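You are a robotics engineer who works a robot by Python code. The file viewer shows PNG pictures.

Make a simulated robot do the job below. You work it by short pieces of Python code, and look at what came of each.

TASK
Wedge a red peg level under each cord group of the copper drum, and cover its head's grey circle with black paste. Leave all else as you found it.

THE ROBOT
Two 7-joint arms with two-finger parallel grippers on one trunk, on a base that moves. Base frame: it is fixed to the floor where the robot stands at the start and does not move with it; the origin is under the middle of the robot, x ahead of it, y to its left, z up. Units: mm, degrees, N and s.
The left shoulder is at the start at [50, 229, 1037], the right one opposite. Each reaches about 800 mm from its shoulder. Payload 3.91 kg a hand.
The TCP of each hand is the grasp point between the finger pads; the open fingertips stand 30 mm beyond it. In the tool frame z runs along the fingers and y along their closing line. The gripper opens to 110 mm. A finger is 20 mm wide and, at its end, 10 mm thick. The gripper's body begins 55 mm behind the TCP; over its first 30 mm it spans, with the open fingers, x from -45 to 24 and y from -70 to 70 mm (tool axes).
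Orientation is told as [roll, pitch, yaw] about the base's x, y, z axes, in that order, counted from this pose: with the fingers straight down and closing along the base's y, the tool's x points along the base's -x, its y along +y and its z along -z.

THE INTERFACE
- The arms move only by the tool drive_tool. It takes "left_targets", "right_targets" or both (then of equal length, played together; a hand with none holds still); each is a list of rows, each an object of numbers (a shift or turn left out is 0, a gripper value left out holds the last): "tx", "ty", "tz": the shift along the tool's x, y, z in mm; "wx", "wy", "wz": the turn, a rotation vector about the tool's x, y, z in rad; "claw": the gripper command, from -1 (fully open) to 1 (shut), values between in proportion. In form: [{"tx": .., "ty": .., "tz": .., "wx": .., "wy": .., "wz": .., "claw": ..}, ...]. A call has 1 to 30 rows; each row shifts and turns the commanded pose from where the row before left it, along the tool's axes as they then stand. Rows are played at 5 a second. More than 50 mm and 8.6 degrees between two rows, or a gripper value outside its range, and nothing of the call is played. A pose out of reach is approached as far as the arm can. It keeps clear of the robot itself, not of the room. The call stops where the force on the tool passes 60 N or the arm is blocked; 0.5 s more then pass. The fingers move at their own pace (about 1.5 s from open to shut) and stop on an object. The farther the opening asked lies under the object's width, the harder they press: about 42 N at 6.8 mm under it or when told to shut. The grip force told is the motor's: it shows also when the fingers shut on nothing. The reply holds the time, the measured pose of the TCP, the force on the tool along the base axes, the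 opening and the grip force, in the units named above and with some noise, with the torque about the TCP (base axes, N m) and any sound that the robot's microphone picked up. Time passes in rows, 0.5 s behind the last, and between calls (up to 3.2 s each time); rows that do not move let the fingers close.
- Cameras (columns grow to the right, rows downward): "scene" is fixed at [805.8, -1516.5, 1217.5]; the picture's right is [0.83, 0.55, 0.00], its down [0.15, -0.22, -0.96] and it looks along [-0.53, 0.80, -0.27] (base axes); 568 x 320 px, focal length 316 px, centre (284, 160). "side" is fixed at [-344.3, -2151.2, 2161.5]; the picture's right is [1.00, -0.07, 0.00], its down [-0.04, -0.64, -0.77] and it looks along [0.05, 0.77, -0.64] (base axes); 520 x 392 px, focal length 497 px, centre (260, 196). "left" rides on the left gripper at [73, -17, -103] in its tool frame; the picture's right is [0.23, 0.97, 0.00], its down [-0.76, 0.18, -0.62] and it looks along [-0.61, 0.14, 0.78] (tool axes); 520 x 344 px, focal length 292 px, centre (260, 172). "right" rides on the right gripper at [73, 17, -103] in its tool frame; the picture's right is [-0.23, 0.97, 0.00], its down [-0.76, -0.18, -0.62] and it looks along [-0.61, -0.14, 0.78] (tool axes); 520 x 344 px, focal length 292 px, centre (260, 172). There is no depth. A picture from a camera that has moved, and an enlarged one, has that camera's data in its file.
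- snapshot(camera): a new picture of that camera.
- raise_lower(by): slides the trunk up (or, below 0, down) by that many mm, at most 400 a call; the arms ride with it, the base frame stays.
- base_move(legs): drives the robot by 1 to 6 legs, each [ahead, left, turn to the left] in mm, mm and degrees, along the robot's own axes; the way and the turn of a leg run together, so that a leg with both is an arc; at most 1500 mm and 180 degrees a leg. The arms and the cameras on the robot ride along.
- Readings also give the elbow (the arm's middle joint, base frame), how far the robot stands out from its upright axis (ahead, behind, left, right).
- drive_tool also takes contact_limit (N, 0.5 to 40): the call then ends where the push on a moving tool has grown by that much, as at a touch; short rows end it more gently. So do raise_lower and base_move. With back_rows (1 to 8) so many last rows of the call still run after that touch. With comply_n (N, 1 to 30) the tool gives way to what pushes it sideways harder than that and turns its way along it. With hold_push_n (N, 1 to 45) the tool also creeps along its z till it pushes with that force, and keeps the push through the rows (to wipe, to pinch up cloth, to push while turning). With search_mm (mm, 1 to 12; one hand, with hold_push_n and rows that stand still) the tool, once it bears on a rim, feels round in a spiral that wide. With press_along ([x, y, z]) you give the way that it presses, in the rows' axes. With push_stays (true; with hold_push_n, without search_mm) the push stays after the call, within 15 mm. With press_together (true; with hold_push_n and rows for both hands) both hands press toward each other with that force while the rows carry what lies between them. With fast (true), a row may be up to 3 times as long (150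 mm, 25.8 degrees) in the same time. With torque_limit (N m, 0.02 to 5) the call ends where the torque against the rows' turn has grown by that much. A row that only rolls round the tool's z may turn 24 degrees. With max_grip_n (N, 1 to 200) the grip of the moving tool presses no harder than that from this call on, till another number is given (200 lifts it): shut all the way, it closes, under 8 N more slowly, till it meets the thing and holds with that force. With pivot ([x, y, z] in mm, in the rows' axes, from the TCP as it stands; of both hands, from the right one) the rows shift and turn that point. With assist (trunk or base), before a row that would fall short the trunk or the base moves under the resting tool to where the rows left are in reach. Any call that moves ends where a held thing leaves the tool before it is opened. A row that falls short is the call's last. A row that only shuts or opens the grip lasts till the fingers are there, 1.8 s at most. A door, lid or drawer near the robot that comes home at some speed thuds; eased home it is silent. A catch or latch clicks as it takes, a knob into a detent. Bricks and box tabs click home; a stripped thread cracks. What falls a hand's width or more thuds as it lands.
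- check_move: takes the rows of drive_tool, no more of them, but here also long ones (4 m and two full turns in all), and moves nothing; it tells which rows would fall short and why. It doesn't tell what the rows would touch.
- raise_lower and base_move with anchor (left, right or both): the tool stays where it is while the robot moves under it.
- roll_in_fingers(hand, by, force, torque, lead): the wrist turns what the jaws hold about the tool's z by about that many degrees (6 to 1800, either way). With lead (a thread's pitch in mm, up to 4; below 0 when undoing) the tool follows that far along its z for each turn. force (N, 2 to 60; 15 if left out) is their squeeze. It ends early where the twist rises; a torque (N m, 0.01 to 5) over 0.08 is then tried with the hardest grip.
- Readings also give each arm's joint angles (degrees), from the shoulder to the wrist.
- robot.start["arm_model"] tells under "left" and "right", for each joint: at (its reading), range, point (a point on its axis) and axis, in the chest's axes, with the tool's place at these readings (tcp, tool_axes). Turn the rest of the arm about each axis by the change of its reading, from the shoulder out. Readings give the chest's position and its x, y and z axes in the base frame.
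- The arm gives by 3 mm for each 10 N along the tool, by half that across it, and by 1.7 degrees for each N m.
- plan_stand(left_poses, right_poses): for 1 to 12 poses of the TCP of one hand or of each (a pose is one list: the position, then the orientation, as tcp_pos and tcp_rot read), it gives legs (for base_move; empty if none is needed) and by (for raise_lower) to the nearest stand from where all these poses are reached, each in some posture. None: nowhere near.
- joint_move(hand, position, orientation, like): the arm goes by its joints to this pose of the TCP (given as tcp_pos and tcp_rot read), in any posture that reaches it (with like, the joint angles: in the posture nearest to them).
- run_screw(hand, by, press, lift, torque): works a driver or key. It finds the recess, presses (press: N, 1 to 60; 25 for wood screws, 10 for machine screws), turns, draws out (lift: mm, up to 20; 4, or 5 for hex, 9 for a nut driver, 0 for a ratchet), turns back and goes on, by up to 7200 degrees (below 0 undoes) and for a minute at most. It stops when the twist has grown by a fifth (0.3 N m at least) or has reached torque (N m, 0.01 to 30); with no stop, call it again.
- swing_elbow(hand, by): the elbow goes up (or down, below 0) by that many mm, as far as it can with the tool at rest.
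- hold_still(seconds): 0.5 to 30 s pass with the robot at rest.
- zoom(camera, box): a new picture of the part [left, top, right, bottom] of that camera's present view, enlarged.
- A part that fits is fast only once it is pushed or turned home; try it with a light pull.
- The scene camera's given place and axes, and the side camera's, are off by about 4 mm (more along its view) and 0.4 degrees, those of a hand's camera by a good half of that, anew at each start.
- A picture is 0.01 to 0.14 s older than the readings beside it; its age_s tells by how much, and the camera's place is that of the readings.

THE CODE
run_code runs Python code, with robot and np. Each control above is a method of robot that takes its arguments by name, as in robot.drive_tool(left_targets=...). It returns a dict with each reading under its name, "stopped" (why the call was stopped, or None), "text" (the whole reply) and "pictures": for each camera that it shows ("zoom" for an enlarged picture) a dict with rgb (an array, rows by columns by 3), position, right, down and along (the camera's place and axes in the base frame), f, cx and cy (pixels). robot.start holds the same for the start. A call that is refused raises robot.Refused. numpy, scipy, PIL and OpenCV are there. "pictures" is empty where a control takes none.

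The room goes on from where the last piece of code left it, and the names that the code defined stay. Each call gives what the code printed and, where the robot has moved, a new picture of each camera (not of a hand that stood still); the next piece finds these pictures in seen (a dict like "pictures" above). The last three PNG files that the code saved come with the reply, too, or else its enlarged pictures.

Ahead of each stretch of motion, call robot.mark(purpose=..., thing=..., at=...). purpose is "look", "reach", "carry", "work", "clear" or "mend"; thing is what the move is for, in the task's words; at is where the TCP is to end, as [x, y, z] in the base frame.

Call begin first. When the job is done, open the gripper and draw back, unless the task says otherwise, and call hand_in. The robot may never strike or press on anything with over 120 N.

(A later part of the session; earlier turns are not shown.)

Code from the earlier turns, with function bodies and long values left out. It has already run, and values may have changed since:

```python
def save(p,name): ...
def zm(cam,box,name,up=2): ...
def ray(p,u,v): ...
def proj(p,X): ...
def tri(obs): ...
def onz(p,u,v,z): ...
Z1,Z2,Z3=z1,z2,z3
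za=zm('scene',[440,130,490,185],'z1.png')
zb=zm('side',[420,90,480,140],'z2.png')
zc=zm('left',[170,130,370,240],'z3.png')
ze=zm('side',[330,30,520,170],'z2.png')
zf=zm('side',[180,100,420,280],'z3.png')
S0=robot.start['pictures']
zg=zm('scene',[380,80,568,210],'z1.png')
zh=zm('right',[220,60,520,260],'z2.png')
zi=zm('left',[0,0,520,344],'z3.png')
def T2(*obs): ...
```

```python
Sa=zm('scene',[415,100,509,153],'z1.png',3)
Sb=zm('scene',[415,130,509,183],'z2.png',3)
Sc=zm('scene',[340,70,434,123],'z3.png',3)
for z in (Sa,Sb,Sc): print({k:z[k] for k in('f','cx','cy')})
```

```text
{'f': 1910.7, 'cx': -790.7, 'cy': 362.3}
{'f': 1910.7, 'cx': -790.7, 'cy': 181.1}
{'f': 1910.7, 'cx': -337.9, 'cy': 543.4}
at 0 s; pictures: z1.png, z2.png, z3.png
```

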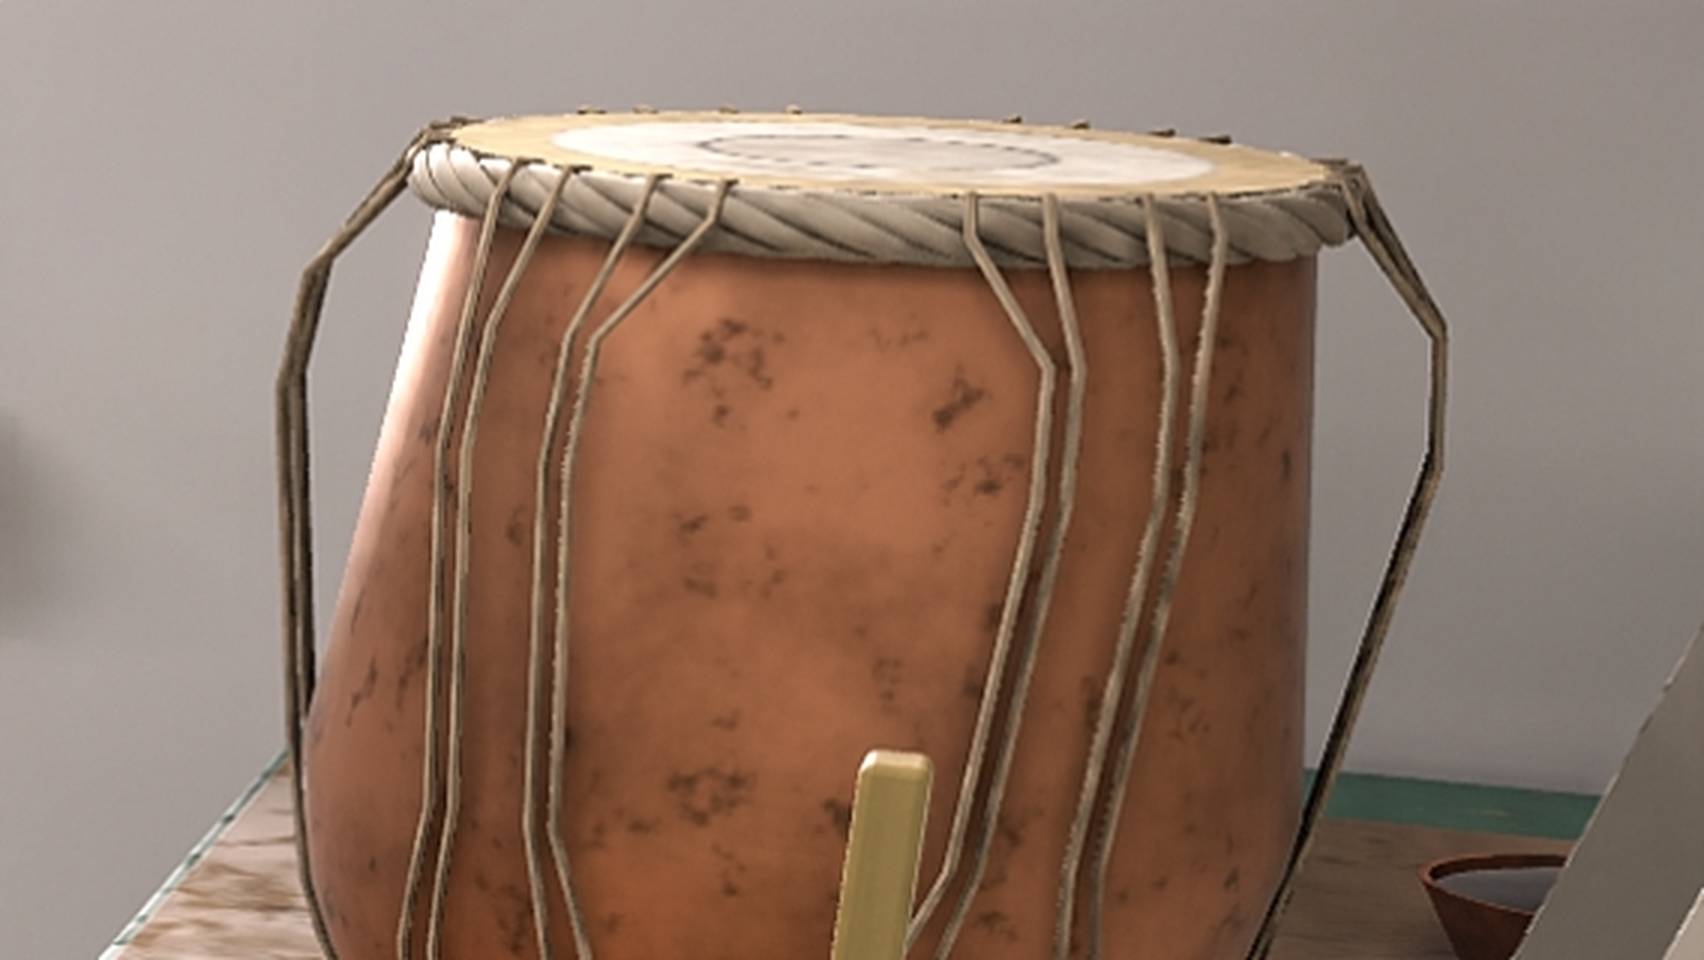

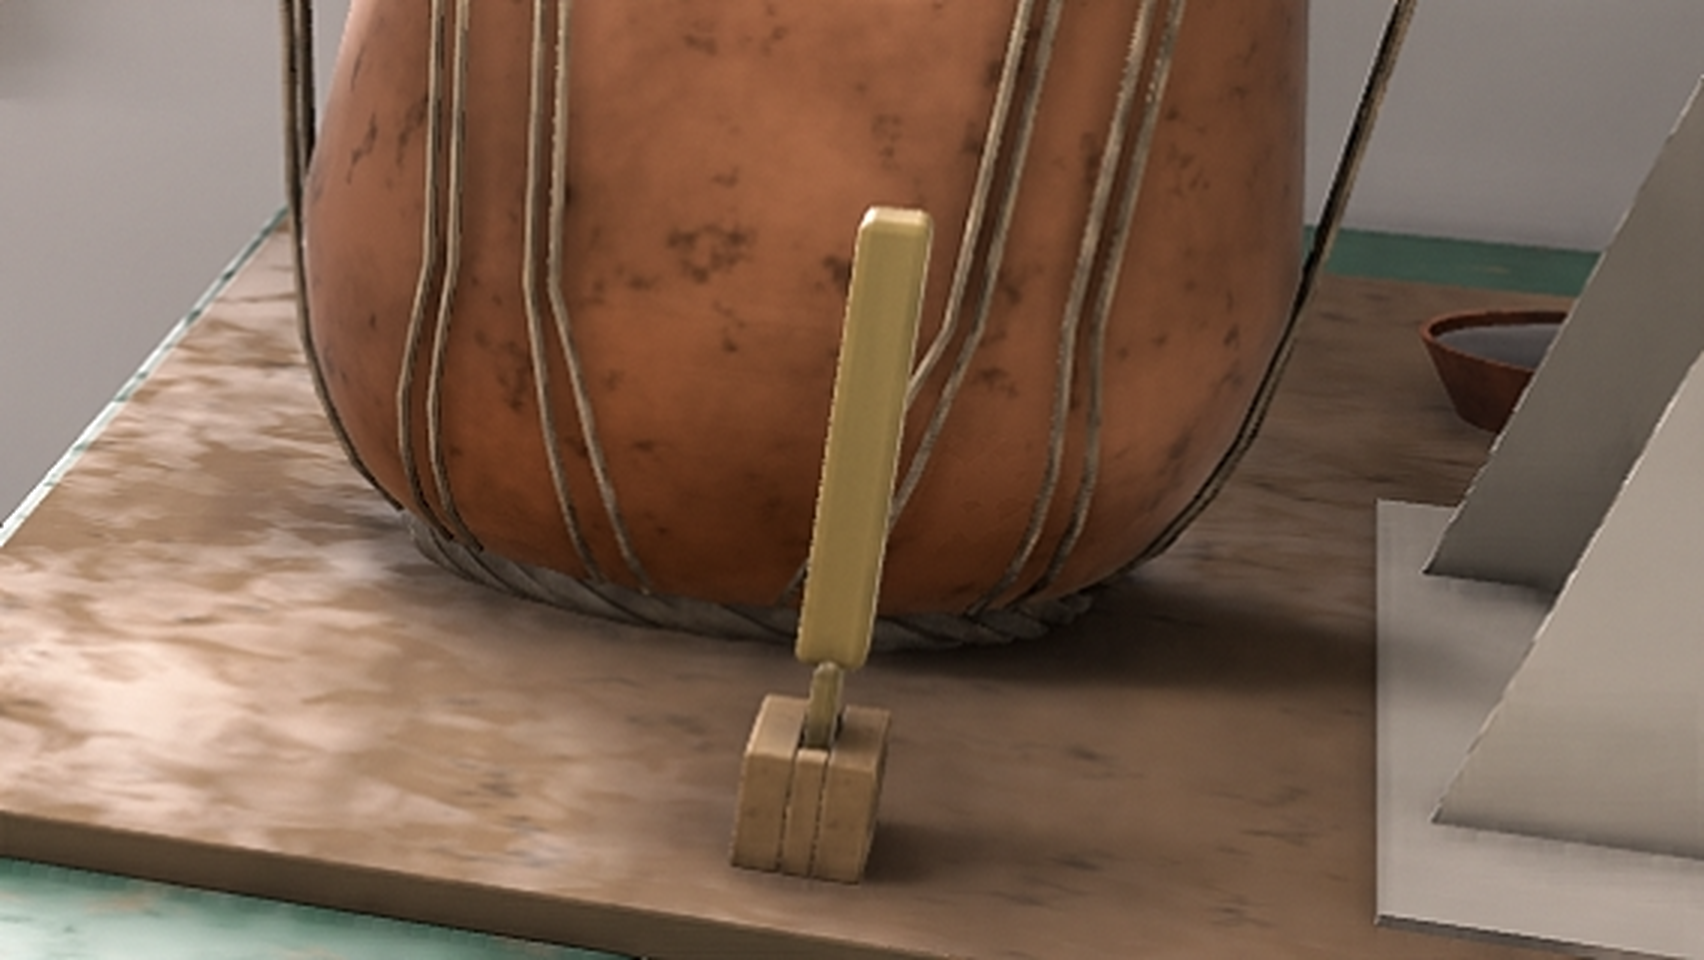

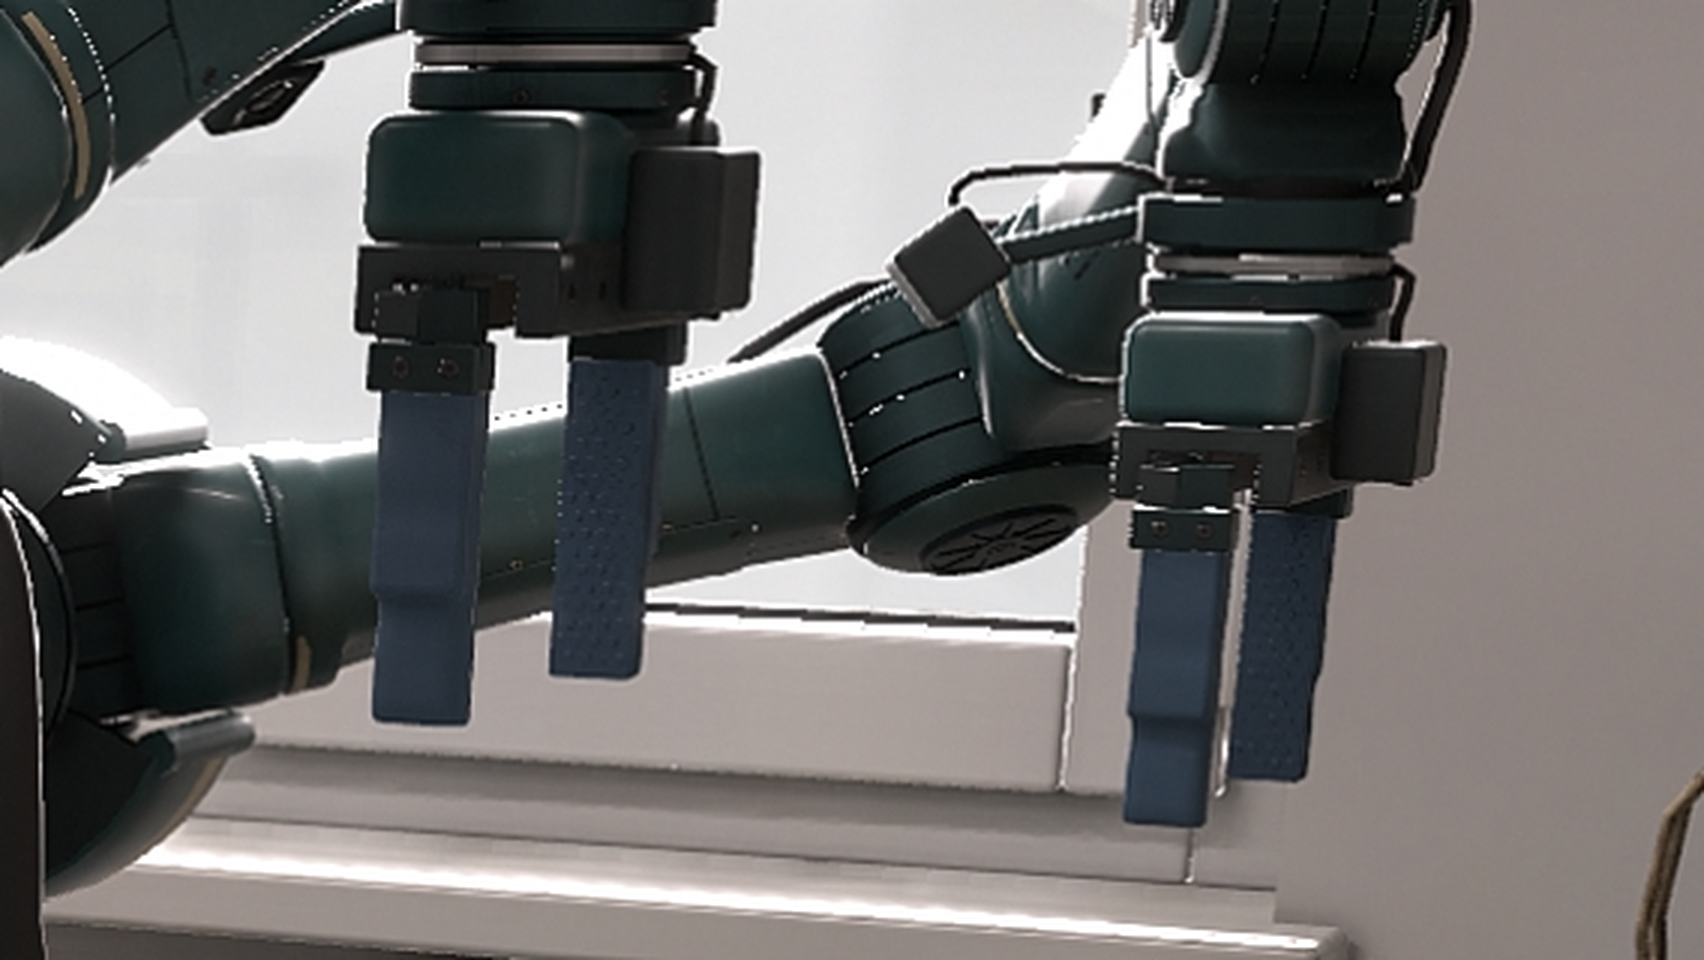

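```python
from scipy.spatial.transform import Rotation as Rot
R0=np.diag([-1.,1,-1])
def Rof(rpy): return Rot.from_euler('xyz',rpy,degrees=True).as_matrix()@R0
def rpyof(R): return Rot.from_matrix(R@R0.T).as_euler('xyz',degrees=True)
st=robot.start
for h in('right','left'):
    P=np.array(st[h+'_tcp_pos']);R=Rof(st[h+'_tcp_rot'])
    for q in [(10,55,30),(-10,55,30),(10,-55,30),(-10,-55,30),(10,-65,30)]:
        print(h,q,(proj(Sc,P+R@q)*3).round(0), proj(S0[h],P+R@q).round(1), proj(S0['side'],P+R@q).round(1))
La=zm('left',[100,60,230,146],'z1.png',2)
Lb=zm('left',[310,110,440,196],'z2.png',2)
Sd=zm('side',[365,45,451,110],'z3.png',3)
for z in (La,Lb,Sd): print({k:z[k] for k in('f','cx','cy')})
```

```text
right (10, 55, 30) [579. 689.] [368.4  84.8] [381.9  91.3]
right (-10, 55, 30) [661. 694.] [368.6 121.8] [386.2  91.2]
right (10, -55, 30) [419. 732.] [151.6 131.8] [388.3 103.3]
right (-10, -55, 30) [505. 738.] [167.8 161.8] [392.8 103.1]
right (10, -65, 30) [403. 736.] [134.1 135.6] [388.9 104.4]
left (10, 55, 30) [1260.  797.] [371.4 129. ] [378.8  68.4]
left (-10, 55, 30) [1334.  802.] [355.1 159.3] [382.6  68.3]
left (10, -55, 30) [1164.  840.] [155.6  82.1] [384.4  78.1]
left (-10, -55, 30) [1241.  845.] [155.1 119.3] [388.3  78. ]
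left (10, -65, 30) [1155.  844.] [133.5  77.3] [384.9  79. ]
{'f': 1166.6, 'cx': 640.0, 'cy': 448.0}
{'f': 1166.6, 'cx': -200.0, 'cy': 248.0}
{'f': 2999.0, 'cx': -632.6, 'cy': 910.6}
at 0 s; pictures: z1.png, z2.png, z3.png
```

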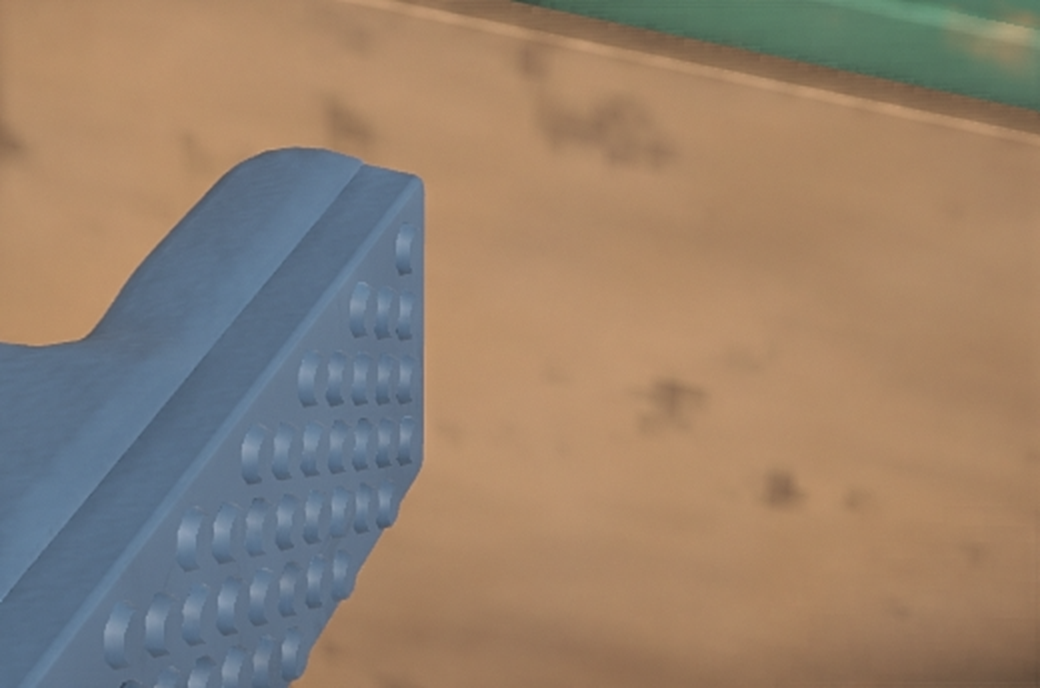

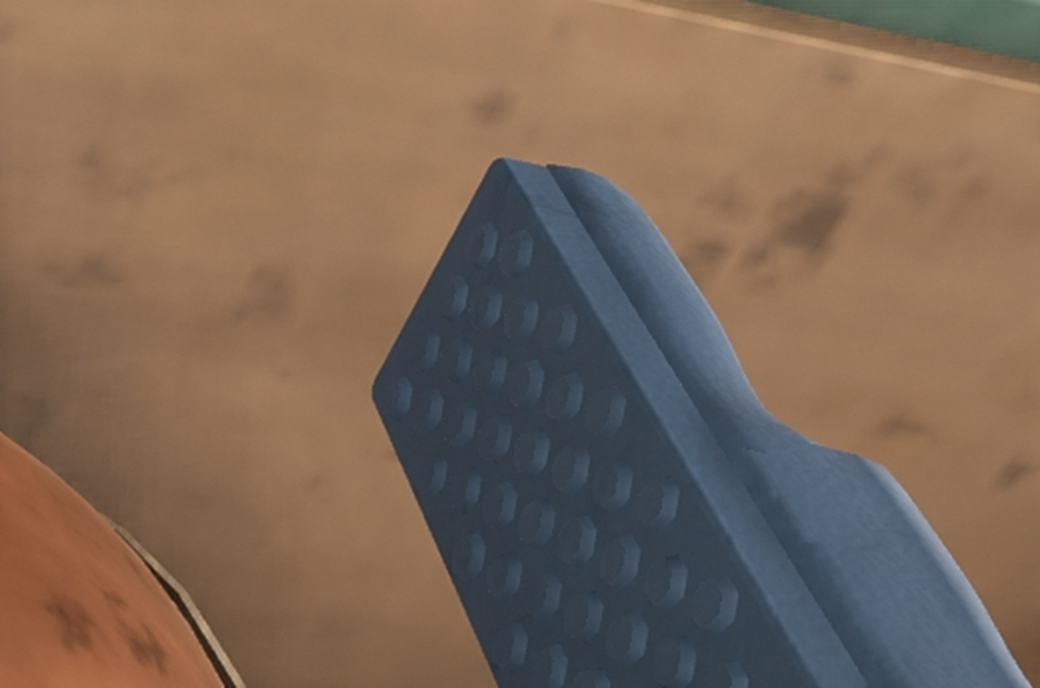

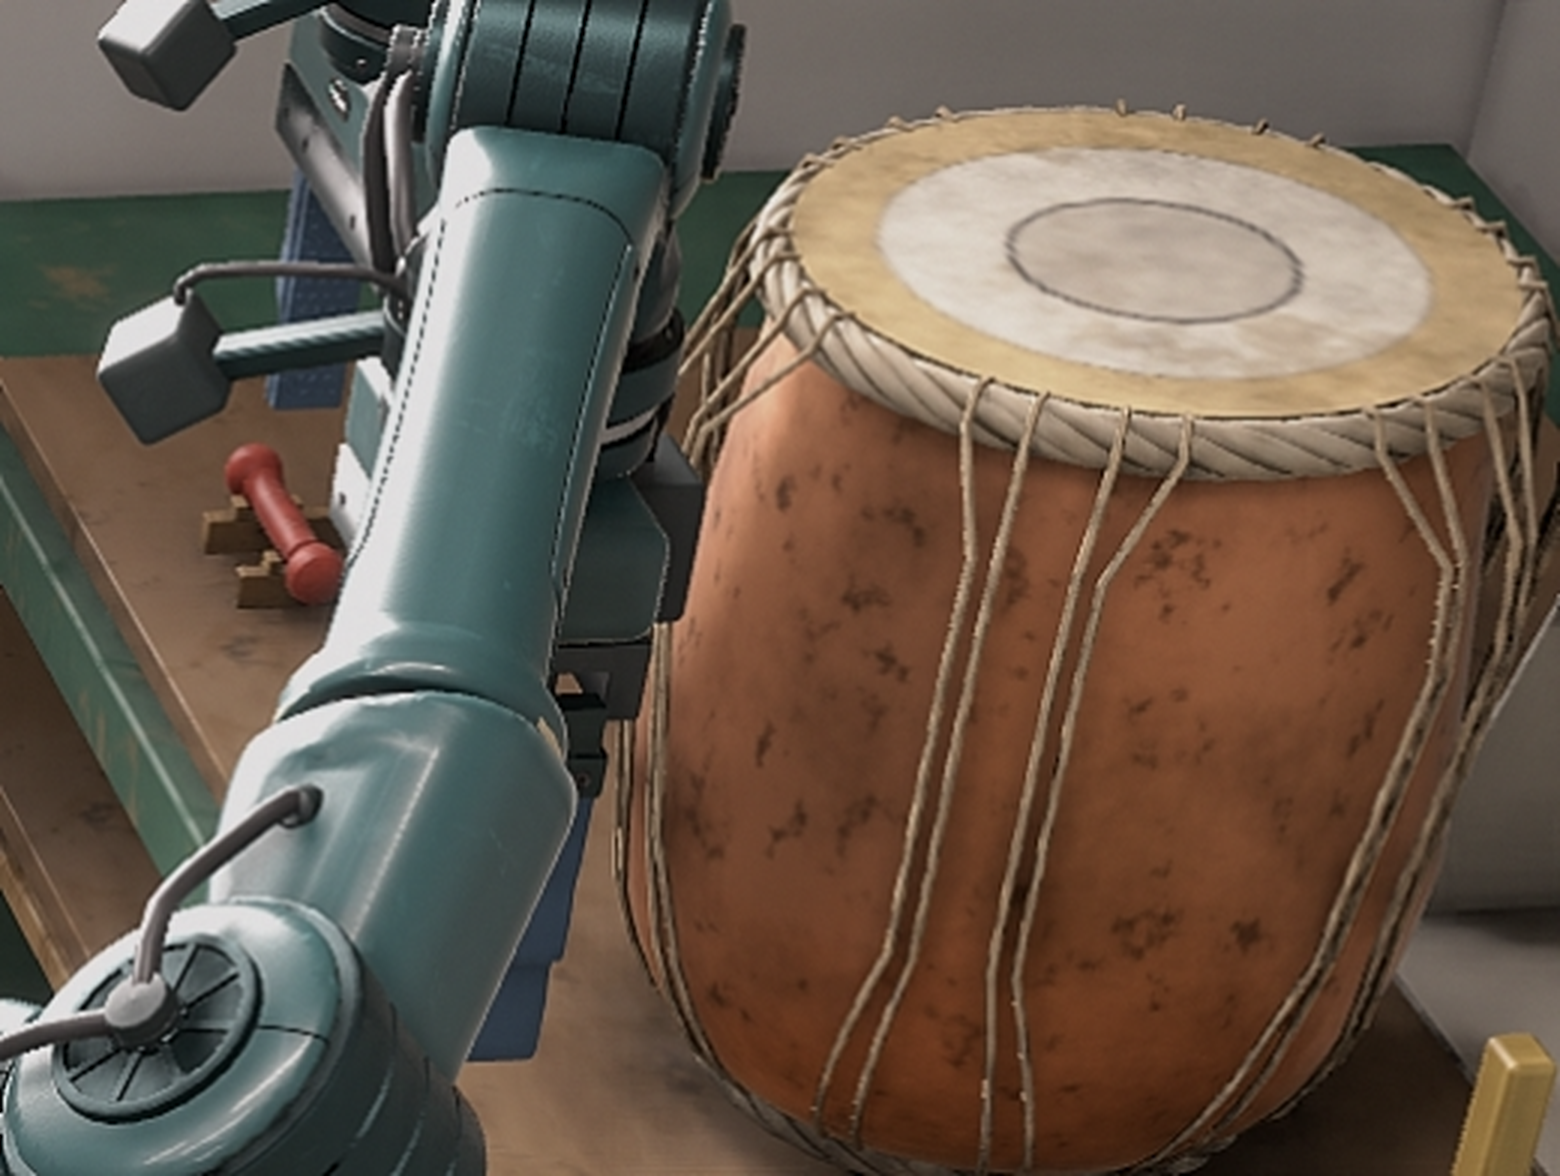

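```python
from scipy.optimize import least_squares
np.set_printoptions(suppress=True,precision=2,linewidth=160)
CAMS=['scene','side','left','right']
CAL={c:np.zeros(6) for c in CAMS}
def fix(p,cam,cal=None):
    c=(cal or CAL)[cam]
    M=np.array([p['right'],p['down'],p['along']]).T
    q=dict(p);q['position']=np.array(p['position'])+M@c[:3]
    M2=M@Rot.from_rotvec(np.radians(c[3:])).as_matrix()
    q['right'],q['down'],q['along']=M2.T
    return q
D=dict(cx=684,cy=190,yaw=0,r0=106,z0=1060,a1=6,a2=16,n2i=128,n2o=127,z2=1022,n3i=131,n3o=130,z3=992,n4i=122,n4o=121,z4=895,l1=11,l2=18)
def cordpt(D,g,j,k):
    th=np.radians(g+D['yaw']);s=[-1,-1,1,1][j];o=j in(0,3)
    if k==0:
        a=th+s*np.radians(D['a2'] if o else D['a1'])
        return np.array([D['cx']+D['r0']*np.cos(a),D['cy']+D['r0']*np.sin(a),D['z0']])
    n=D['n%d%s'%(k,'o' if o else 'i')];l=s*(D['l2'] if o else D['l1'])
    return np.array([D['cx']+n*np.cos(th)-l*np.sin(th),D['cy']+n*np.sin(th)+l*np.cos(th),D['z%d'%k]])
OBS=[] # (cam,pic,u,v,sigma_px,what)
def add(cam,p,up,uv,what,s=3): OBS.append((cam,p,uv[0]/up,uv[1]/up,s/up,what))
def addc(cam,p,up,g,k,uvs,s=3):
    for j,uv in enumerate(uvs):
        if uv: add(cam,p,up,uv,('c',g,j,k),s)
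addc('scene',Sa,3,-120,0,[(516,163),(568,170),(649,178),(722,185)])
addc('scene',Sa,3,-120,2,[None,(492,328),(570,338),(595,343)])
addc('scene',Sa,3,-120,3,[(441,445),(466,450),(545,463),(570,468)],5)
addc('scene',Sa,3,-120,4,[(427,810),(452,815),(530,822),(554,826)],4)
addc('scene',Sa,3,-60,0,[(972,196),(1049,199),(1148,200),(1214,197)])
addc('scene',Sa,3,-60,2,[(1048,367),(1078,372),(1172,372),None])
addc('scene',Sa,3,-60,3,[(1037,498),(1066,502),(1160,505),(1187,505)],5)
addc('scene',Sa,3,-60,4,[(950,873),(977,878),None,None],4)
addc('scene',Sa,3,120,0,[(795,108),(728,107),(643,106),(585,107)],4)
addc('scene',Sa,3,60,0,[(1226,137),(1169,130),(1084,122),(1017,118)],4)
addc('side',Sd,3,-120,0,[(982,383),(1043,397),(1124,411),(1187,418)])
addc('side',Sd,3,-120,2,[(970,560),None,(1078,578),(1103,583)])
addc('side',Sd,3,-120,4,[(888,955),(914,962),(995,972),(1019,975)],4)
addc('side',Sd,3,-60,0,[(1376,413),(1429,400),(1484,380),(1515,362)])
addc('side',Sd,3,-60,2,[(1448,568),(1462,565),(1516,550),None])
addc('side',Sd,3,60,0,[(1320,136),(1263,122),(1180,108),(1121,103)])
addc('side',Sd,3,120,0,[(944,108),(896,119),(841,139),(808,157)])
addc('left',zc,2,180,4,[(674,271),(641,268),(543,251),(511,243)],3)
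def tp(h,q,s=None):
    s=s or st
    return ('k',np.array(s[h+'_tcp_pos'])+Rof(s[h+'_tcp_rot'])@np.array(q,float))
add('left',La,2,(424,176),tp('left',(10,-55,30)),8);add('left',La,2,(422,465),tp('left',(-10,-55,30)),8)
add('left',Lb,2,(498,156),tp('left',(10,55,30)),8);add('left',Lb,2,(371,392),tp('left',(-10,55,30)),8)
add('right',zh,2,(557,92),tp('right',(10,55,30)),4);add('right',zh,2,(555,213),tp('right',(-10,55,30)),4)
add('right',S0['right'],1,(158,133),tp('right',(10,-55,30)),1.5);add('right',S0['right'],1,(174,161),tp('right',(-10,-55,30)),1.5)
for h,q,uv in [('right',(10,55,30),(549,675)),('right',(-10,55,30),(629,680)),('left',(10,55,30),(1228,778)),('left',(-10,55,30),(1299,782)),('right',(0,-63,30),(415,724)),('left',(0,-63,30),(1161,826))]:
    add('scene',Sc,3,uv,tp(h,q),4)
add('side',Sd,3,(266,410),tp('left',(10,55,30)),3);add('side',Sd,3,(533,1060),tp('right',(-10,-63,30)),4)
PT={}
def addp(name,X0,*obs):
    PT.setdefault(name,np.array(X0,float))
    for cam,p,up,uv in obs: add(cam,p,up,uv,('p',name),2.5)
addp('board',(519,-124,795),('scene',zg,2,(328,460)),('side',ze,2,(414,604)),('right',zh,2,(387,183)),('left',zi,2,(20,63)))
addp('cab',(512,-278,782),('scene',zg,2,(270,520)),('side',ze,2,(455,713)),('right',zh,2,(63,224)))
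addp('block',(714,-81,798),('scene',za,2,(455,555)),('side',zb,2,(389,657)),('right',zh,2,(503,478)))
addp('p1r',(560,500,815),('left',Z3,2,(830,217)),('side',Sd,3,(314,573)))
addp('stop',(722,-70,950),('scene',za,2,(561,138)),('side',zb,2,(503,207)))
addp('sbot',(722,-70,850),('scene',za,2,(520,425)),('side',zb,2,(428,490)))
addp('cardn',(876,-66,1066),('scene',zg,2,(881,180)),('side',ze,2,(855,281)))
addp('cardf',(865,340,1066),('scene',zg,2,(853,130)),('side',ze,2,(671,89)))
addp('cardb',(1020,-72,812),('scene',zg,2,(1056,537)),('side',ze,2,(928,531)))
def bundle(verbose=True):
    dk=list(D);pk=list(PT)
    x0=np.concatenate([np.concatenate([CAL[c] for c in CAMS]),[D[k] for k in dk]]+[PT[k] for k in pk])
    def un(x):
        cal={c:x[6*i:6*i+6] for i,c in enumerate(CAMS)}
        d=dict(zip(dk,x[24:24+len(dk)]));pt={k:x[24+len(dk)+3*i:27+len(dk)+3*i] for i,k in enumerate(pk)}
        return cal,d,pt
    def res(x):
        cal,d,pt=un(x);r=[];cache={}
        for cam,p,u,v,s,w in OBS:
            X=cordpt(d,*w[1:]) if w[0]=='c' else (w[1] if w[0]=='k' else pt[w[1]])
            if id(p) not in cache: cache[id(p)]=fix(p,cam,cal)
            r+=list((proj(cache[id(p)],X)-(u,v))/s)
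        for c in CAMS:
            sg=np.array([4,4,8,.4,.4,.4])*(1 if c in('scene','side') else .55)
            r+=list(cal[c]/sg)
        return np.array(r)
    so=least_squares(res,x0,loss='soft_l1')
    cal,d,pt=un(so.x);CAL.update(cal);D.update(d);PT.update(pt)
    sd=np.sqrt(np.diag(np.linalg.pinv(so.jac.T@so.jac)))
    if verbose:
        for c in CAMS: print(c,CAL[c])
        print({k:(round(float(D[k]),1),round(float(sd[24+i]),1)) for i,k in enumerate(dk)})
        print({k:v.round(1).tolist() for k,v in PT.items()})
        r=res(so.x)[:2*len(OBS)].reshape(-1,2);print('rms',np.sqrt((r**2).mean()))
        for o,e in zip(OBS,r):
            if np.abs(e).max()>2: print(o[0],o[5],e)
bundle()
```

```text
scene [ 1.12 -0.9  -8.45 -0.15  0.13  0.3 ]
side [ 1.38  0.36  4.85 -0.03 -0.13  0.05]
left [ 0.69 -0.23  1.97 -0.02 -0.14  0.  ]
right [-3.98 -0.48  2.28  0.14 -0.09 -0.02]
{'cx': (689.2, 0.9), 'cy': (204.2, 0.9), 'yaw': (1.1, 0.1), 'r0': (107.1, 0.4), 'z0': (1051.9, 0.6), 'a1': (6.2, 0.1), 'a2': (15.5, 0.1), 'n2i': (129.6, 0.6), 'n2o': (129.6, 0.7), 'z2': (1012.9, 0.7), 'n3i': (133.4, 1.1), 'n3o': (133.2, 1.1), 'z3': (981.6, 0.8), 'n4i': (120.3, 0.8), 'n4o': (120.8, 0.8), 'z4': (885.8, 1.0), 'l1': (11.1, 0.2), 'l2': (18.1, 0.3)}
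{'board': [521.1, -127.7, 788.8], 'cab': [512.9, -278.9, 777.7], 'block': [717.2, -81.4, 791.8], 'p1r': [562.0, 501.3, 811.3], 'stop': [728.4, -55.0, 940.6], 'sbot': [729.6, -53.4, 836.0], 'cardn': [884.7, -47.1, 1055.5], 'cardf': [875.3, 366.4, 1055.6], 'cardb': [1033.8, -46.1, 794.5]}
rms 0.5560448035738479
side ('c', -60, 2, 2) [ 0.04 -2.72]
at 0 s; pictures: none, as the robot has not moved
```

```python
def rz(p,u,v):
    o,d=ray(p,u,v);c=np.array([D['cx'],D['cy']])
    t=((c-o[:2])@d[:2])/(d[:2]@d[:2]);X=o+t*d
    return round(float(np.linalg.norm(X[:2]-c)),1),round(float(X[2]),1)
fa=fix(Sa,'scene');fb=fix(Sb,'scene')
print('left',[rz(fa,u/3,v/3) for u,v in [(408,180),(435,215),(414,300),(388,400),(364,500),(337,600),(313,700),(303,780)]])
print('right',[rz(fa,u/3,v/3) for u,v in [(1357,220),(1317,260),(1315,330),(1313,400),(1310,500),(1308,600),(1306,700),(1303,780)]])
print('cordR',[rz(fa,u/3,v/3) for u,v in [(1428,330),(1447,328),(1426,455),(1443,468),(1380,600),(1398,600),(1320,770),(1340,770)]])
print('ring',[rz(fb,u/3,v/3) for u,v in [(400,520),(1150,565)]])
f3=fix(Z3,'left')
for u,v,w in [(830,217,80),(735,326,74),(962,366,64),(867,459,60),(780,544,56)]:
    X=onz(f3,u/2,v/2,811.3);print(X)
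fd=fix(Sd,'side')
print('peg1 left',onz(fd,254/3,472/3,811.3))
def ang(p,a,b):
    return np.arccos(ray(p,*a)[1]@ray(p,*b)[1])
print('ball',ang(f3,(830/2,182/2),(826/2,252/2))*np.linalg.norm(PT['p1r']-f3['position']), ang(fd,(286/3,573/3),(343/3,573/3))*np.linalg.norm(PT['p1r']-fd['position']))
print('shaft',ang(f3,(862/2,325/2),(850/2,367/2))*np.linalg.norm(np.array([602,539,811])-f3['position']))
pts=np.array([onz(fd,u/3,v/3,1051) for u,v in [(1007,248),(1130,199),(1302,272),(1190,323),(1060,298),(1250,223)]])
so=least_squares(lambda x:np.linalg.norm(pts[:,:2]-x[:2],axis=1)-x[2],[689,204,40]);print('circle',so.x,so.fun)
pts=np.array([onz(fd,u/3,v/3,1051) for u,v in [(878,235),(1100,148),(1436,290),(1220,381)]])
so=least_squares(lambda x:np.linalg.norm(pts[:,:2]-x[:2],axis=1)-x[2],[689,204,40]);print('white',so.x,so.fun)
for z in (815,820,825,830): print('bowl',onz(fb,1422/3,330/3,z))
print('bowl bottom',onz(fb,1490/3,432/3,789))
```

```text
left [(109.6, 1039.1), (102.0, 1030.0), (104.5, 1006.9), (107.8, 979.5), (110.6, 951.9), (114.2, 923.8), (117.1, 895.5), (117.2, 872.9)]
right [(107.8, 1040.4), (100.8, 1029.8), (102.9, 1012.2), (104.9, 994.6), (107.9, 969.2), (111.1, 943.6), (114.3, 917.9), (116.6, 897.2)]
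cordR [(126.7, 1014.2), (130.6, 1015.0), (130.9, 982.9), (134.9, 980.0), (126.5, 945.3), (130.3, 945.8), (119.9, 900.3), (124.2, 900.8)]
ring [(83.9, 794.5), (95.3, 805.7)]
[562.2 501.4 811.3]
[603.5 502.2 811.3]
[602.1 578.  811.3]
[643.3 578.6 811.3]
[685.  579.2 811.3]
peg1 left [560.5 574.8 811.3]
ball 19.254503549304616 18.10220562350177
shaft 12.730133202038537
circle [689.06 203.67  41.09] [-0.26 -0.16 -0.47  0.03  0.3   0.56]
white [688.96 202.45  76.88] [-0.02  0.02 -0.02  0.02]
bowl [839.  510.9 815. ]
bowl [838.7 485.8 820. ]
bowl [838.3 460.7 825. ]
bowl [838.  435.7 830. ]
bowl bottom [860.1 497.8 789. ]
at 0 s; pictures: none, as the robot has not moved
```

```python
fs=fix(S0['scene'],'scene');fsd=fix(S0['side'],'side');ff=fix(zf,'side');fe=fix(ze,'side');fg=fix(zg,'scene')
print('knee',tri([(fs,347,213),(ff,651/2,471/2)]),'hip',tri([(fs,277,174),(ff,417/2,294/2)]),'ankle',tri([(fs,284,270),(ff,438/2,643/2)]))
print('wall',onz(ff,200/2,262/2,0), onz(ff,700/2,240/2,0),'cab left top',onz(fe,145/2,155/2,778),onz(fe,630/2,135/2,778),'board left',onz(fe,188/2,200/2,789))
print('sill end',[onz(fg,378/2,208/2,z) for z in (850,880,900,920)], 'sill left',tri([(fs,246,111),(fsd,96,54)]))
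print('support near apex',tri([(fg,902/2,243/2),(fe,826/2,297/2)]),'far apex',tri([(fg,885/2,205/2),(fe,715/2,179/2)]),'near foot',tri([(fg,774/2,468/2),(fe,706/2,493/2)]),'far foot',onz(fg,771/2,403/2,793))
fi=fix(zi,'left');fh=fix(zh,'right')
print('shelf',tri([(fi,297/2,58/2),(fh,560/2,22/2)]), onz(ff,903/2,731/2,0))
AM=robot.start['arm_model']
def fk(h,q,full=False):
    m=AM[h];R=np.eye(3);t=np.zeros(3);P=[];A=[]
    for i in range(7):
        p=np.array(m['point'][i]);a=np.array(m['axis'][i]);a=a/np.linalg.norm(a)
        P.append(R@p+t);A.append(R@a)
        th=np.radians(q[i]-m['at'][i]);K=np.array([[0,-a[2],a[1]],[a[2],0,-a[0]],[-a[1],a[0],0]])
        Ri=np.eye(3)+np.sin(th)*K+(1-np.cos(th))*K@K
        t=R@(p-Ri@p)+t;R=R@Ri
    X=R@np.array(m['tcp'])+t;Rt=R@np.array(m['tool_axes']).T
    return (X,Rt,np.array(P),np.array(A)) if full else (X,Rt)
def ik(h,X,Rt,q0,it=60,mid=0.05):
    rg=np.array(AM[h]['range']);q=np.array(q0,float)
    for k in range(it):
        x,R,P,A=fk(h,q,True)
        e=np.concatenate([(X-x)/300,Rot.from_matrix(Rt@R.T).as_rotvec()])
        J=np.vstack([np.cross(A,x-P).T/300,A.T])
        Ji=J.T@np.linalg.inv(J@J.T+1e-3*np.eye(6))
        u=(q-rg.mean(1))/(rg[:,1]-rg[:,0])*2
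        dq=Ji@e+(np.eye(7)-Ji@J)@(-mid*u**3*4)*(k<it-8)
        m=np.abs(dq).max()
        if m>0.4: dq*=0.4/m
        q=np.clip(q+np.degrees(dq),rg[:,0],rg[:,1])
    x,R,P,A=fk(h,q,True)
    err=np.linalg.norm(X-x)+300*np.linalg.norm(Rot.from_matrix(Rt@R.T).as_rotvec())
    return q,err,np.minimum(q-rg[:,0],rg[:,1]-q).min(),P
print(fk('left',[0,0,0,0,0,0,0],True))
```

```text
knee (array([ 208.8, -119.8,  447.8]), [85.9, 85.9]) hip (array([-127.9, -173. ,  683.6]), [1.7, 1.7]) ankle (array([ -88.8, -164. ,   94.9]), [2.0, 2.0])
wall [-390.6  856.4    0. ] [473.4 859.    0. ] cab left top [490.  857.2 778. ] [1082.3  869.7  778. ] board left [506.2 710.9 789. ]
sill end [array([ 318.9, 1012.4,  850. ]), array([358.8, 807.2, 880. ]), array([385.3, 670.4, 900. ]), array([411.9, 533.6, 920. ])] sill left (array([-1147.7,   798.1,   871.2]), [5.4, 5.4])
support near apex (array([910.5,  36. , 996.8]), [0.0, 0.0]) far apex (array([907.9, 293.2, 993.6]), [0.8, 0.8]) near foot (array([852.2,  36.3, 794.1]), [1.1, 1.1]) far foot [847.3 284.7 793. ]
shelf (array([520.1, -12.5, 659.4]), [1.2, 1.2]) [ 523.1 -275.     0. ]
(array([  49.95,  228.93, -800.06]), array([[-1., -0.,  0.],
       [-0.,  1., -0.],
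       [-0., -0., -1.]]), array([[  50.  ,  164.6 ,    0.  ],
       [  50.  ,  229.  ,    0.  ],
       [  50.03,  229.  ,  -92.96],
       [  70.02,  228.96, -310.03],
       [  50.04,  228.96, -406.06],
       [  50.  ,  228.9 , -610.06],
       [  50.01,  228.91, -665.06]]), array([[ 0., -1.,  0.],
       [ 1.,  0.,  0.],
       [-0.,  0.,  1.],
       [ 0., -1.,  0.],
       [-0.,  0.,  1.],
       [ 0., -1.,  0.],
       [-0.,  0.,  1.]]))
at 0 s; pictures: none, as the robot has not moved
```

```python
import time
ZZ=np.array([0,0,1.])
def gframe(g):
    th=np.radians(g+D['yaw']);return np.array([np.cos(th),np.sin(th),0]),np.array([-np.sin(th),np.cos(th),0])
def gpt(g,n,l,z):
    r,t=gframe(g);return np.array([D['cx'],D['cy'],z])+n*r+l*t
def toolR(out,a,phi):
    p=np.radians(phi);z=-np.cos(p)*out+np.sin(p)*a;x=np.sin(p)*out+np.cos(p)*a
    return np.array([x,np.cross(z,x),z]).T
BALL=np.array([-3.,0,25.])
def gpose(g,s,back,z,n=117.5,phi=55,beta=7,ball=BALL):
    r,t=gframe(g);b=np.radians(beta);R=toolR(np.cos(b)*r+np.sin(b)*ZZ,s*t,phi)
    return gpt(g,n,-s*back,z)-R@ball,R
def rpose(i,phi=55,dz=0):
    R=toolR(ZZ,np.array([0,-1.,0]),phi);return np.array([561+41*i,578,811+dz])-R@BALL,R
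rng=np.random.default_rng(0)
def sols(h,X,R,chest,yaw=0,n=10):
    Rz=Rot.from_euler('z',yaw,degrees=True).as_matrix();rg=np.array(AM[h]['range']);out=[]
    for k in range(n):
        q0=rg.mean(1)+(rng.random(7)-.5)*(rg[:,1]-rg[:,0])*[.5,.5,.5,.5,.9,.9,.9]
        q,e,m,P=ik(h,Rz.T@(X-chest),Rz.T@R,q0,it=40)
        if e<2 and not any(np.abs(q-o[0]).max()<30 for o in out): out.append((q,m,Rz@P[3]+chest))
    return sorted(out,key=lambda o:-o[1])
t0=time.time()
chest=np.array([200,300,1187.])
for name,(X,R) in [('rack0',rpose(0)),('rack5',rpose(5)),('180+',gpose(180,1,38,930)),('120+',gpose(120,1,38,930)),('120-',gpose(120,-1,38,930)),('60-',gpose(60,-1,38,930)),('-120+',gpose(-120,1,38,930))]:
    print(name,X.round(),'wrist',(X-190*R[:,2]).round())
    for q,m,el in sols('left',X,R,chest): print('   ',q.round(),round(m),el.round())
print(time.time()-t0)
```

```text
rack0 [561. 597. 828.] wrist [561. 752. 937.]
    [  12.   67.  -39.   91.  -54.   64. -101.] 51 [ 293.  810. 1061.]
    [ -2.  45.  -2.  91. -80.  86. -92.] 29 [262. 749. 968.]
    [  84.   -2.  133.   91.  -85. -102.   -3.] 13 [ 558.  534. 1144.]
rack5 [766. 597. 828.] wrist [766. 752. 937.]
180+ [554. 258. 932.] wrist [443. 412. 945.]
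    [  -9.   16.  -37.  122. -137.   23. -118.] 22 [219. 604. 887.]
    [-12.  13. -33. 122.  48. -26.  54.] 22 [205. 585. 885.]
120+ [669. 348. 932.] wrist [746. 521. 945.]
    [ 39.  14. -28.  58. 114. -98.   5.] 17 [455. 593. 962.]
    [ 68.  28. -99.  58.  -7.  79. 160.] 12 [ 512.  655. 1079.]
    [  82.   22. -131.   58. -158.  -81.  -35.] 6 [ 540.  629. 1135.]
120- [571. 290. 932.] wrist [382. 302. 945.]
    [-13.   2. -52. 116. 101.  49. 149.] 23 [190. 525. 882.]
    [-16.  -0. -49. 116. -81. -45. -32.] 23 [176. 513. 886.]
60- [705. 349. 932.] wrist [621. 519. 945.]
    [ 47.  44. -76.  95.   5.  16. -45.] 49 [ 425.  731. 1029.]
    [ 21.  31. -37.  95. -68.  31.  10.] 49 [364. 676. 938.]
    [  71.   43. -110.   95. -119.  -27.   93.] 37 [ 473.  728. 1103.]
    [  13.   16.  -18.   95.   92.  -48. -165.] 7 [337. 608. 899.]
    [ 35.  40. -58.  95. 145. -19. 167.] 5 [399. 717. 990.]
-120+ [575. 114. 932.] wrist [386.  95. 945.]
    [  42.  -23. -102.   73.  -39. -107. -169.] 0 [433. 390. 977.]
0.663999080657959
at 0 s; pictures: none, as the robot has not moved
```

```python
from scipy.spatial.transform import Slerp
from scipy.ndimage import gaussian_filter1d
CUR=dict(robot.start)
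def upd(r,show=None):
    CUR.update({k:v for k,v in r.items() if k not in('pictures',)})
    if show:
        h=show
        print('stopped:',r.get('stopped'),'| t',r.get('clock'),'pos',r.get(h+'_tcp_pos'),'rot',r.get(h+'_tcp_rot'),'F',r.get(h+'_wrist_force'),'T',r.get(h+'_wrist_torque'),'gap',r.get(h+'_finger_gap'),'grip',r.get(h+'_gripper_force'))
        print('   q',r.get(h+'_joint angles'),'elbow',r.get(h+'_elbow'),'chest',r.get('chest position'),[l for l in r['text'].split('\n') if 'sound' in l.lower() or 'heard' in l.lower()])
    return r
def pose(h): return np.array(CUR[h+'_tcp_pos'],float),Rof(CUR[h+'_tcp_rot'])
def dense(wps,v=40,w=7.5,blend=1.0,ease=True,nmin=1):
    P=np.array([p for p,_ in wps]);Rs=Rot.from_matrix(np.array([r for _,r in wps]))
    L=[max(np.linalg.norm(P[i+1]-P[i])/v,np.degrees((Rs[i].inv()*Rs[i+1]).magnitude())/w,1e-3) for i in range(len(P)-1)]
    T=np.concatenate([[0],np.cumsum(L)]);s=np.linspace(0,T[-1],400)
    X=np.stack([np.interp(s,T,P[:,k]) for k in range(3)],1);Q=Slerp(T,Rs)(s).as_quat()
    for i in range(1,len(Q)):
        if Q[i]@Q[i-1]<0: Q[i]*=-1
    if len(P)>2 and blend>0:
        sg=blend/T[-1]*400;n=399
        sm=lambda A:gaussian_filter1d(np.pad(A,((n,n),(0,0)),mode='reflect',reflect_type='odd'),sg,axis=0,truncate=3)[n:-n]
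        X=sm(X);Q=sm(Q)
    N=max(int(np.ceil(T[-1]+(1.5 if ease else 0))),nmin)
    wt=np.ones(N)
    if ease and N>=4: wt[0]=.6;wt[-1]=.35;wt[-2]=.75
    u=np.cumsum(wt)/wt.sum()*T[-1]
    out=[(np.array([np.interp(a,s,X[:,k]) for k in range(3)]),Rot.from_quat([np.interp(a,s,Q[:,k]) for k in range(4)]).as_matrix()) for a in u]
    out[-1]=wps[-1]
    return out
def rows_of(start,seq,gap=None,gap_from=0):
    p,R=start;rows=[]
    for i,(p2,R2) in enumerate(seq):
        t=R.T@(p2-p);w=Rot.from_matrix(R.T@R2).as_rotvec()
        d=dict(zip(['tx','ty','tz','wx','wy','wz'],map(float,np.concatenate([t,w]))))
        if gap is not None and i>=gap_from: d['claw']=float(np.clip(1-gap/55,-1,1))
        rows.append(d);p,R=p2,R2
    return rows
def sim(h,seq,q=None,chest=None,step=3,mid=0.01):
    q=np.array(CUR[h+'_joint angles'] if q is None else q,float)
    Rc=np.array(CUR['chest axes']).T if chest is None else np.eye(3)
    chest=np.array(CUR['chest position'] if chest is None else chest,float)
    for i,(X,R) in enumerate(seq):
        q,e,m,P=ik(h,Rc.T@(X-chest),Rc.T@R,q,it=16,mid=mid)
        if i%step==0 or i==len(seq)-1 or e>3: print(i,X.round(),q.round(),'err',round(e,1),'marg',round(m),'elbow',(Rc@P[3]+chest).round(),'wrist',(Rc@P[5]+chest).round())
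    return q
for chest in [(110,190,1167),(130,140,1167)]:
  chest=np.array(chest,float);print('==',chest)
  for name,(X,R) in [('rack0',rpose(0)),('rack2',rpose(2)),('180+ in',gpose(180,1,38,997)),('180+',gpose(180,1,38,930)),('120+',gpose(120,1,110,997)),('120-',gpose(120,-1,110,997)),('60-',gpose(60,-1,38,930)),('-120+',gpose(-120,1,38,930))]:
    print(name,X.round(),'wrist',(X-190*R[:,2]).round())
    for q,m,el in sols('left',X,R,chest)[:3]: print('   ',q.round(),round(m),el.round())
```

```text
== [ 110.  190. 1167.]
rack0 [561. 597. 828.] wrist [561. 752. 937.]
    [  39.   56.  -46.   50.  -57.   91. -112.] 24 [ 289.  667. 1032.]
    [  30.   45.  -11.   50.   96. -103.   73.] 12 [288. 635. 984.]
    [  78.   17.  127.   50.   96.  109. -159.] 6 [ 443.  526. 1095.]
rack2 [643. 597. 828.] wrist [643. 752. 937.]
180+ in [554. 258. 999.] wrist [ 443.  412. 1012.]
    [ 18.  45. -38. 124.  59. -18.  85.] 20 [245. 631. 957.]
    [  10.   36.  -27.  124. -114.   27. -108.] 20 [224. 596. 920.]
    [  68.   59.  -97.  124.  -60.  -18. -137.] 20 [ 323.  674. 1098.]
180+ [554. 258. 932.] wrist [443. 412. 945.]
    [ 37.  54. -72. 115.  95.   9.  54.] 29 [ 285.  659. 1013.]
    [ -1.  21. -16. 115.  78. -37.  42.] 29 [173. 524. 875.]
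    [ 24.  50. -56. 115.  40.  -0. 103.] 29 [257. 646. 978.]
120+ [730. 386. 999.] wrist [ 808.  559. 1012.]
120- [510. 253. 999.] wrist [ 321.  265. 1012.]
    [ -9.   6. -42. 135. 128.  52. 124.] 9 [128. 437. 859.]
    [ 28.  29. -74. 135. -47. -86. -27.] 9 [297. 551. 921.]
    [ -2.  12. -47. 135. -53. -60. -50.] 9 [161. 469. 860.]
60- [705. 349. 932.] wrist [621. 519. 945.]
    [ 39.  37. -43.  71. -41.  46.  -7.] 60 [332. 596. 979.]
    [  84.   41. -126.   71. -133.  -48.  123.] 21 [ 402.  610. 1130.]
    [ 93.  -8. 147.  71. 131.  99. -58.] 0 [ 469.  387. 1169.]
-120+ [575. 114. 932.] wrist [386.  95. 945.]
    [  9. -13. -54.  92. 104.  64. -16.] 10 [221. 336. 874.]
    [  57.   -2. -101.   92.  -28. -104. -166.] 6 [416. 390. 994.]
== [ 130.  140. 1167.]
rack0 [561. 597. 828.] wrist [561. 752. 937.]
    [  45.   58.  -56.   40.  -51.   96. -121.] 19 [ 313.  623. 1048.]
    [  35.   51.  -21.   40.  103. -104.   64.] 11 [ 310.  604. 1011.]
rack2 [643. 597. 828.] wrist [643. 752. 937.]
180+ in [554. 258. 999.] wrist [ 443.  412. 1012.]
    [ 26.  65. -52. 127.  72.  -0.  82.] 17 [ 254.  644. 1043.]
    [ -3.  24.  -4. 127.  79. -46.  53.] 17 [185. 496. 884.]
    [  26.   65.  -51.  127.  -96.    0. -110.] 17 [ 254.  644. 1042.]
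180+ [554. 258. 932.] wrist [443. 412. 945.]
    [ -8.  19.  -3. 118.  85. -47.  34.] 26 [156. 467. 873.]
    [ 32.  63. -69. 118.  59.  12.  90.] 26 [ 268.  638. 1039.]
    [  38.   64.  -76.  118. -113.  -15.  -96.] 26 [ 278.  640. 1051.]
120+ [730. 386. 999.] wrist [ 808.  559. 1012.]
120- [510. 253. 999.] wrist [ 321.  265. 1012.]
    [-16.  13. -36. 143. 133.  49. 124.] 1 [113. 430. 870.]
    [-11.  20. -40. 143. -49. -55. -49.] 1 [141. 462. 873.]
60- [705. 349. 932.] wrist [621. 519. 945.]
    [ 39.  46. -47.  73. -29.  48. -14.] 67 [ 332.  583. 1000.]
    [ 28.  32. -16.  73. -62.  60.   1.] 55 [320. 528. 940.]
-120+ [575. 114. 932.] wrist [386.  95. 945.]
    [  3.  -6. -52. 104. -75. -61. 160.] 12 [206. 321. 861.]
    [-10. -18. -40. 104.  93.  43. -23.] 5 [144. 260. 878.]
at 0 s; pictures: none, as the robot has not moved
```

```python
robot.mark(purpose='reach',thing='red peg',at=rpose(0)[0].round().tolist())
r=upd(robot.raise_lower(by=120),'left')
PA={'left':robot.snapshot(camera='left')['pictures']['left']}
A1=zm('left',[150,100,380,252],'z1.png')
r=upd(robot.base_move(legs=[[130,235,0]]),'left')
print(r['text'])
```

```text
stopped: None | t 2.0 pos [450.0, 148.7, 1163.5] rot [0.0, 0.1, 0.1] F [0.5, -0.1, 0.1] T [-0.01, 0.0, -0.03] gap 109.9 grip 0.1
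   q [102.5, 32.9, -70.9, 91.9, 102.5, -115.2, 63.7] elbow [313.3, 380.2, 1220.7] chest [0.3, -0.5, 1157.9] []
stopped: None | t 4.8 pos [578.4, 384.6, 1165.1] rot [0.1, 0.0, 0.1] F [-0.4, 0.4, -0.1] T [0.02, 0.02, -0.01] gap 109.9 grip 0.1
   q [102.6, 32.8, -70.8, 91.9, 102.6, -115.2, 63.7] elbow [440.9, 615.1, 1223.4] chest [128.4, 235.1, 1157.5] []
clock: 4.8
left_tcp_pos: [578.4, 384.6, 1165.1]
left_tcp_rot: [0.1, 0.0, 0.1]
left_wrist_force: [-0.4, 0.4, -0.1]
left_wrist_torque: [0.02, 0.02, -0.01]
left_finger_gap: 109.9
left_gripper_force: 0.1
left_joint angles: [102.6, 32.8, -70.8, 91.9, 102.6, -115.2, 63.7]
left_elbow: [440.9, 615.1, 1223.4]
right_tcp_pos: [494.6, 36.5, 1219.4]
right_tcp_rot: [0.0, 0.0, 0.2]
right_wrist_force: [-0.4, 0.3, 0.9]
right_wrist_torque: [-0.01, 0.0, -0.01]
right_finger_gap: 110.0
right_gripper_force: 0.0
right_joint angles: [119.4, 46.4, -78.2, 104.6, -59.4, 115.1, -112.6]
right_elbow: [378.0, -204.7, 1272.7]
trunk travel left (down, up): [-378.0, 125.0]
robot x, y, heading: [128.8, 234.7, -0.1]
stands out: [495.0, 295.0, 451.0, 507.0]
chest position: [128.4, 235.1, 1157.5]
chest axes: [[1.0, 0.003, 0.0005], [-0.003, 1.0, 0.0006], [-0.0005, -0.0006, 1.0]]
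at 5 s; pictures: scene, right, left, side, z1.png
```

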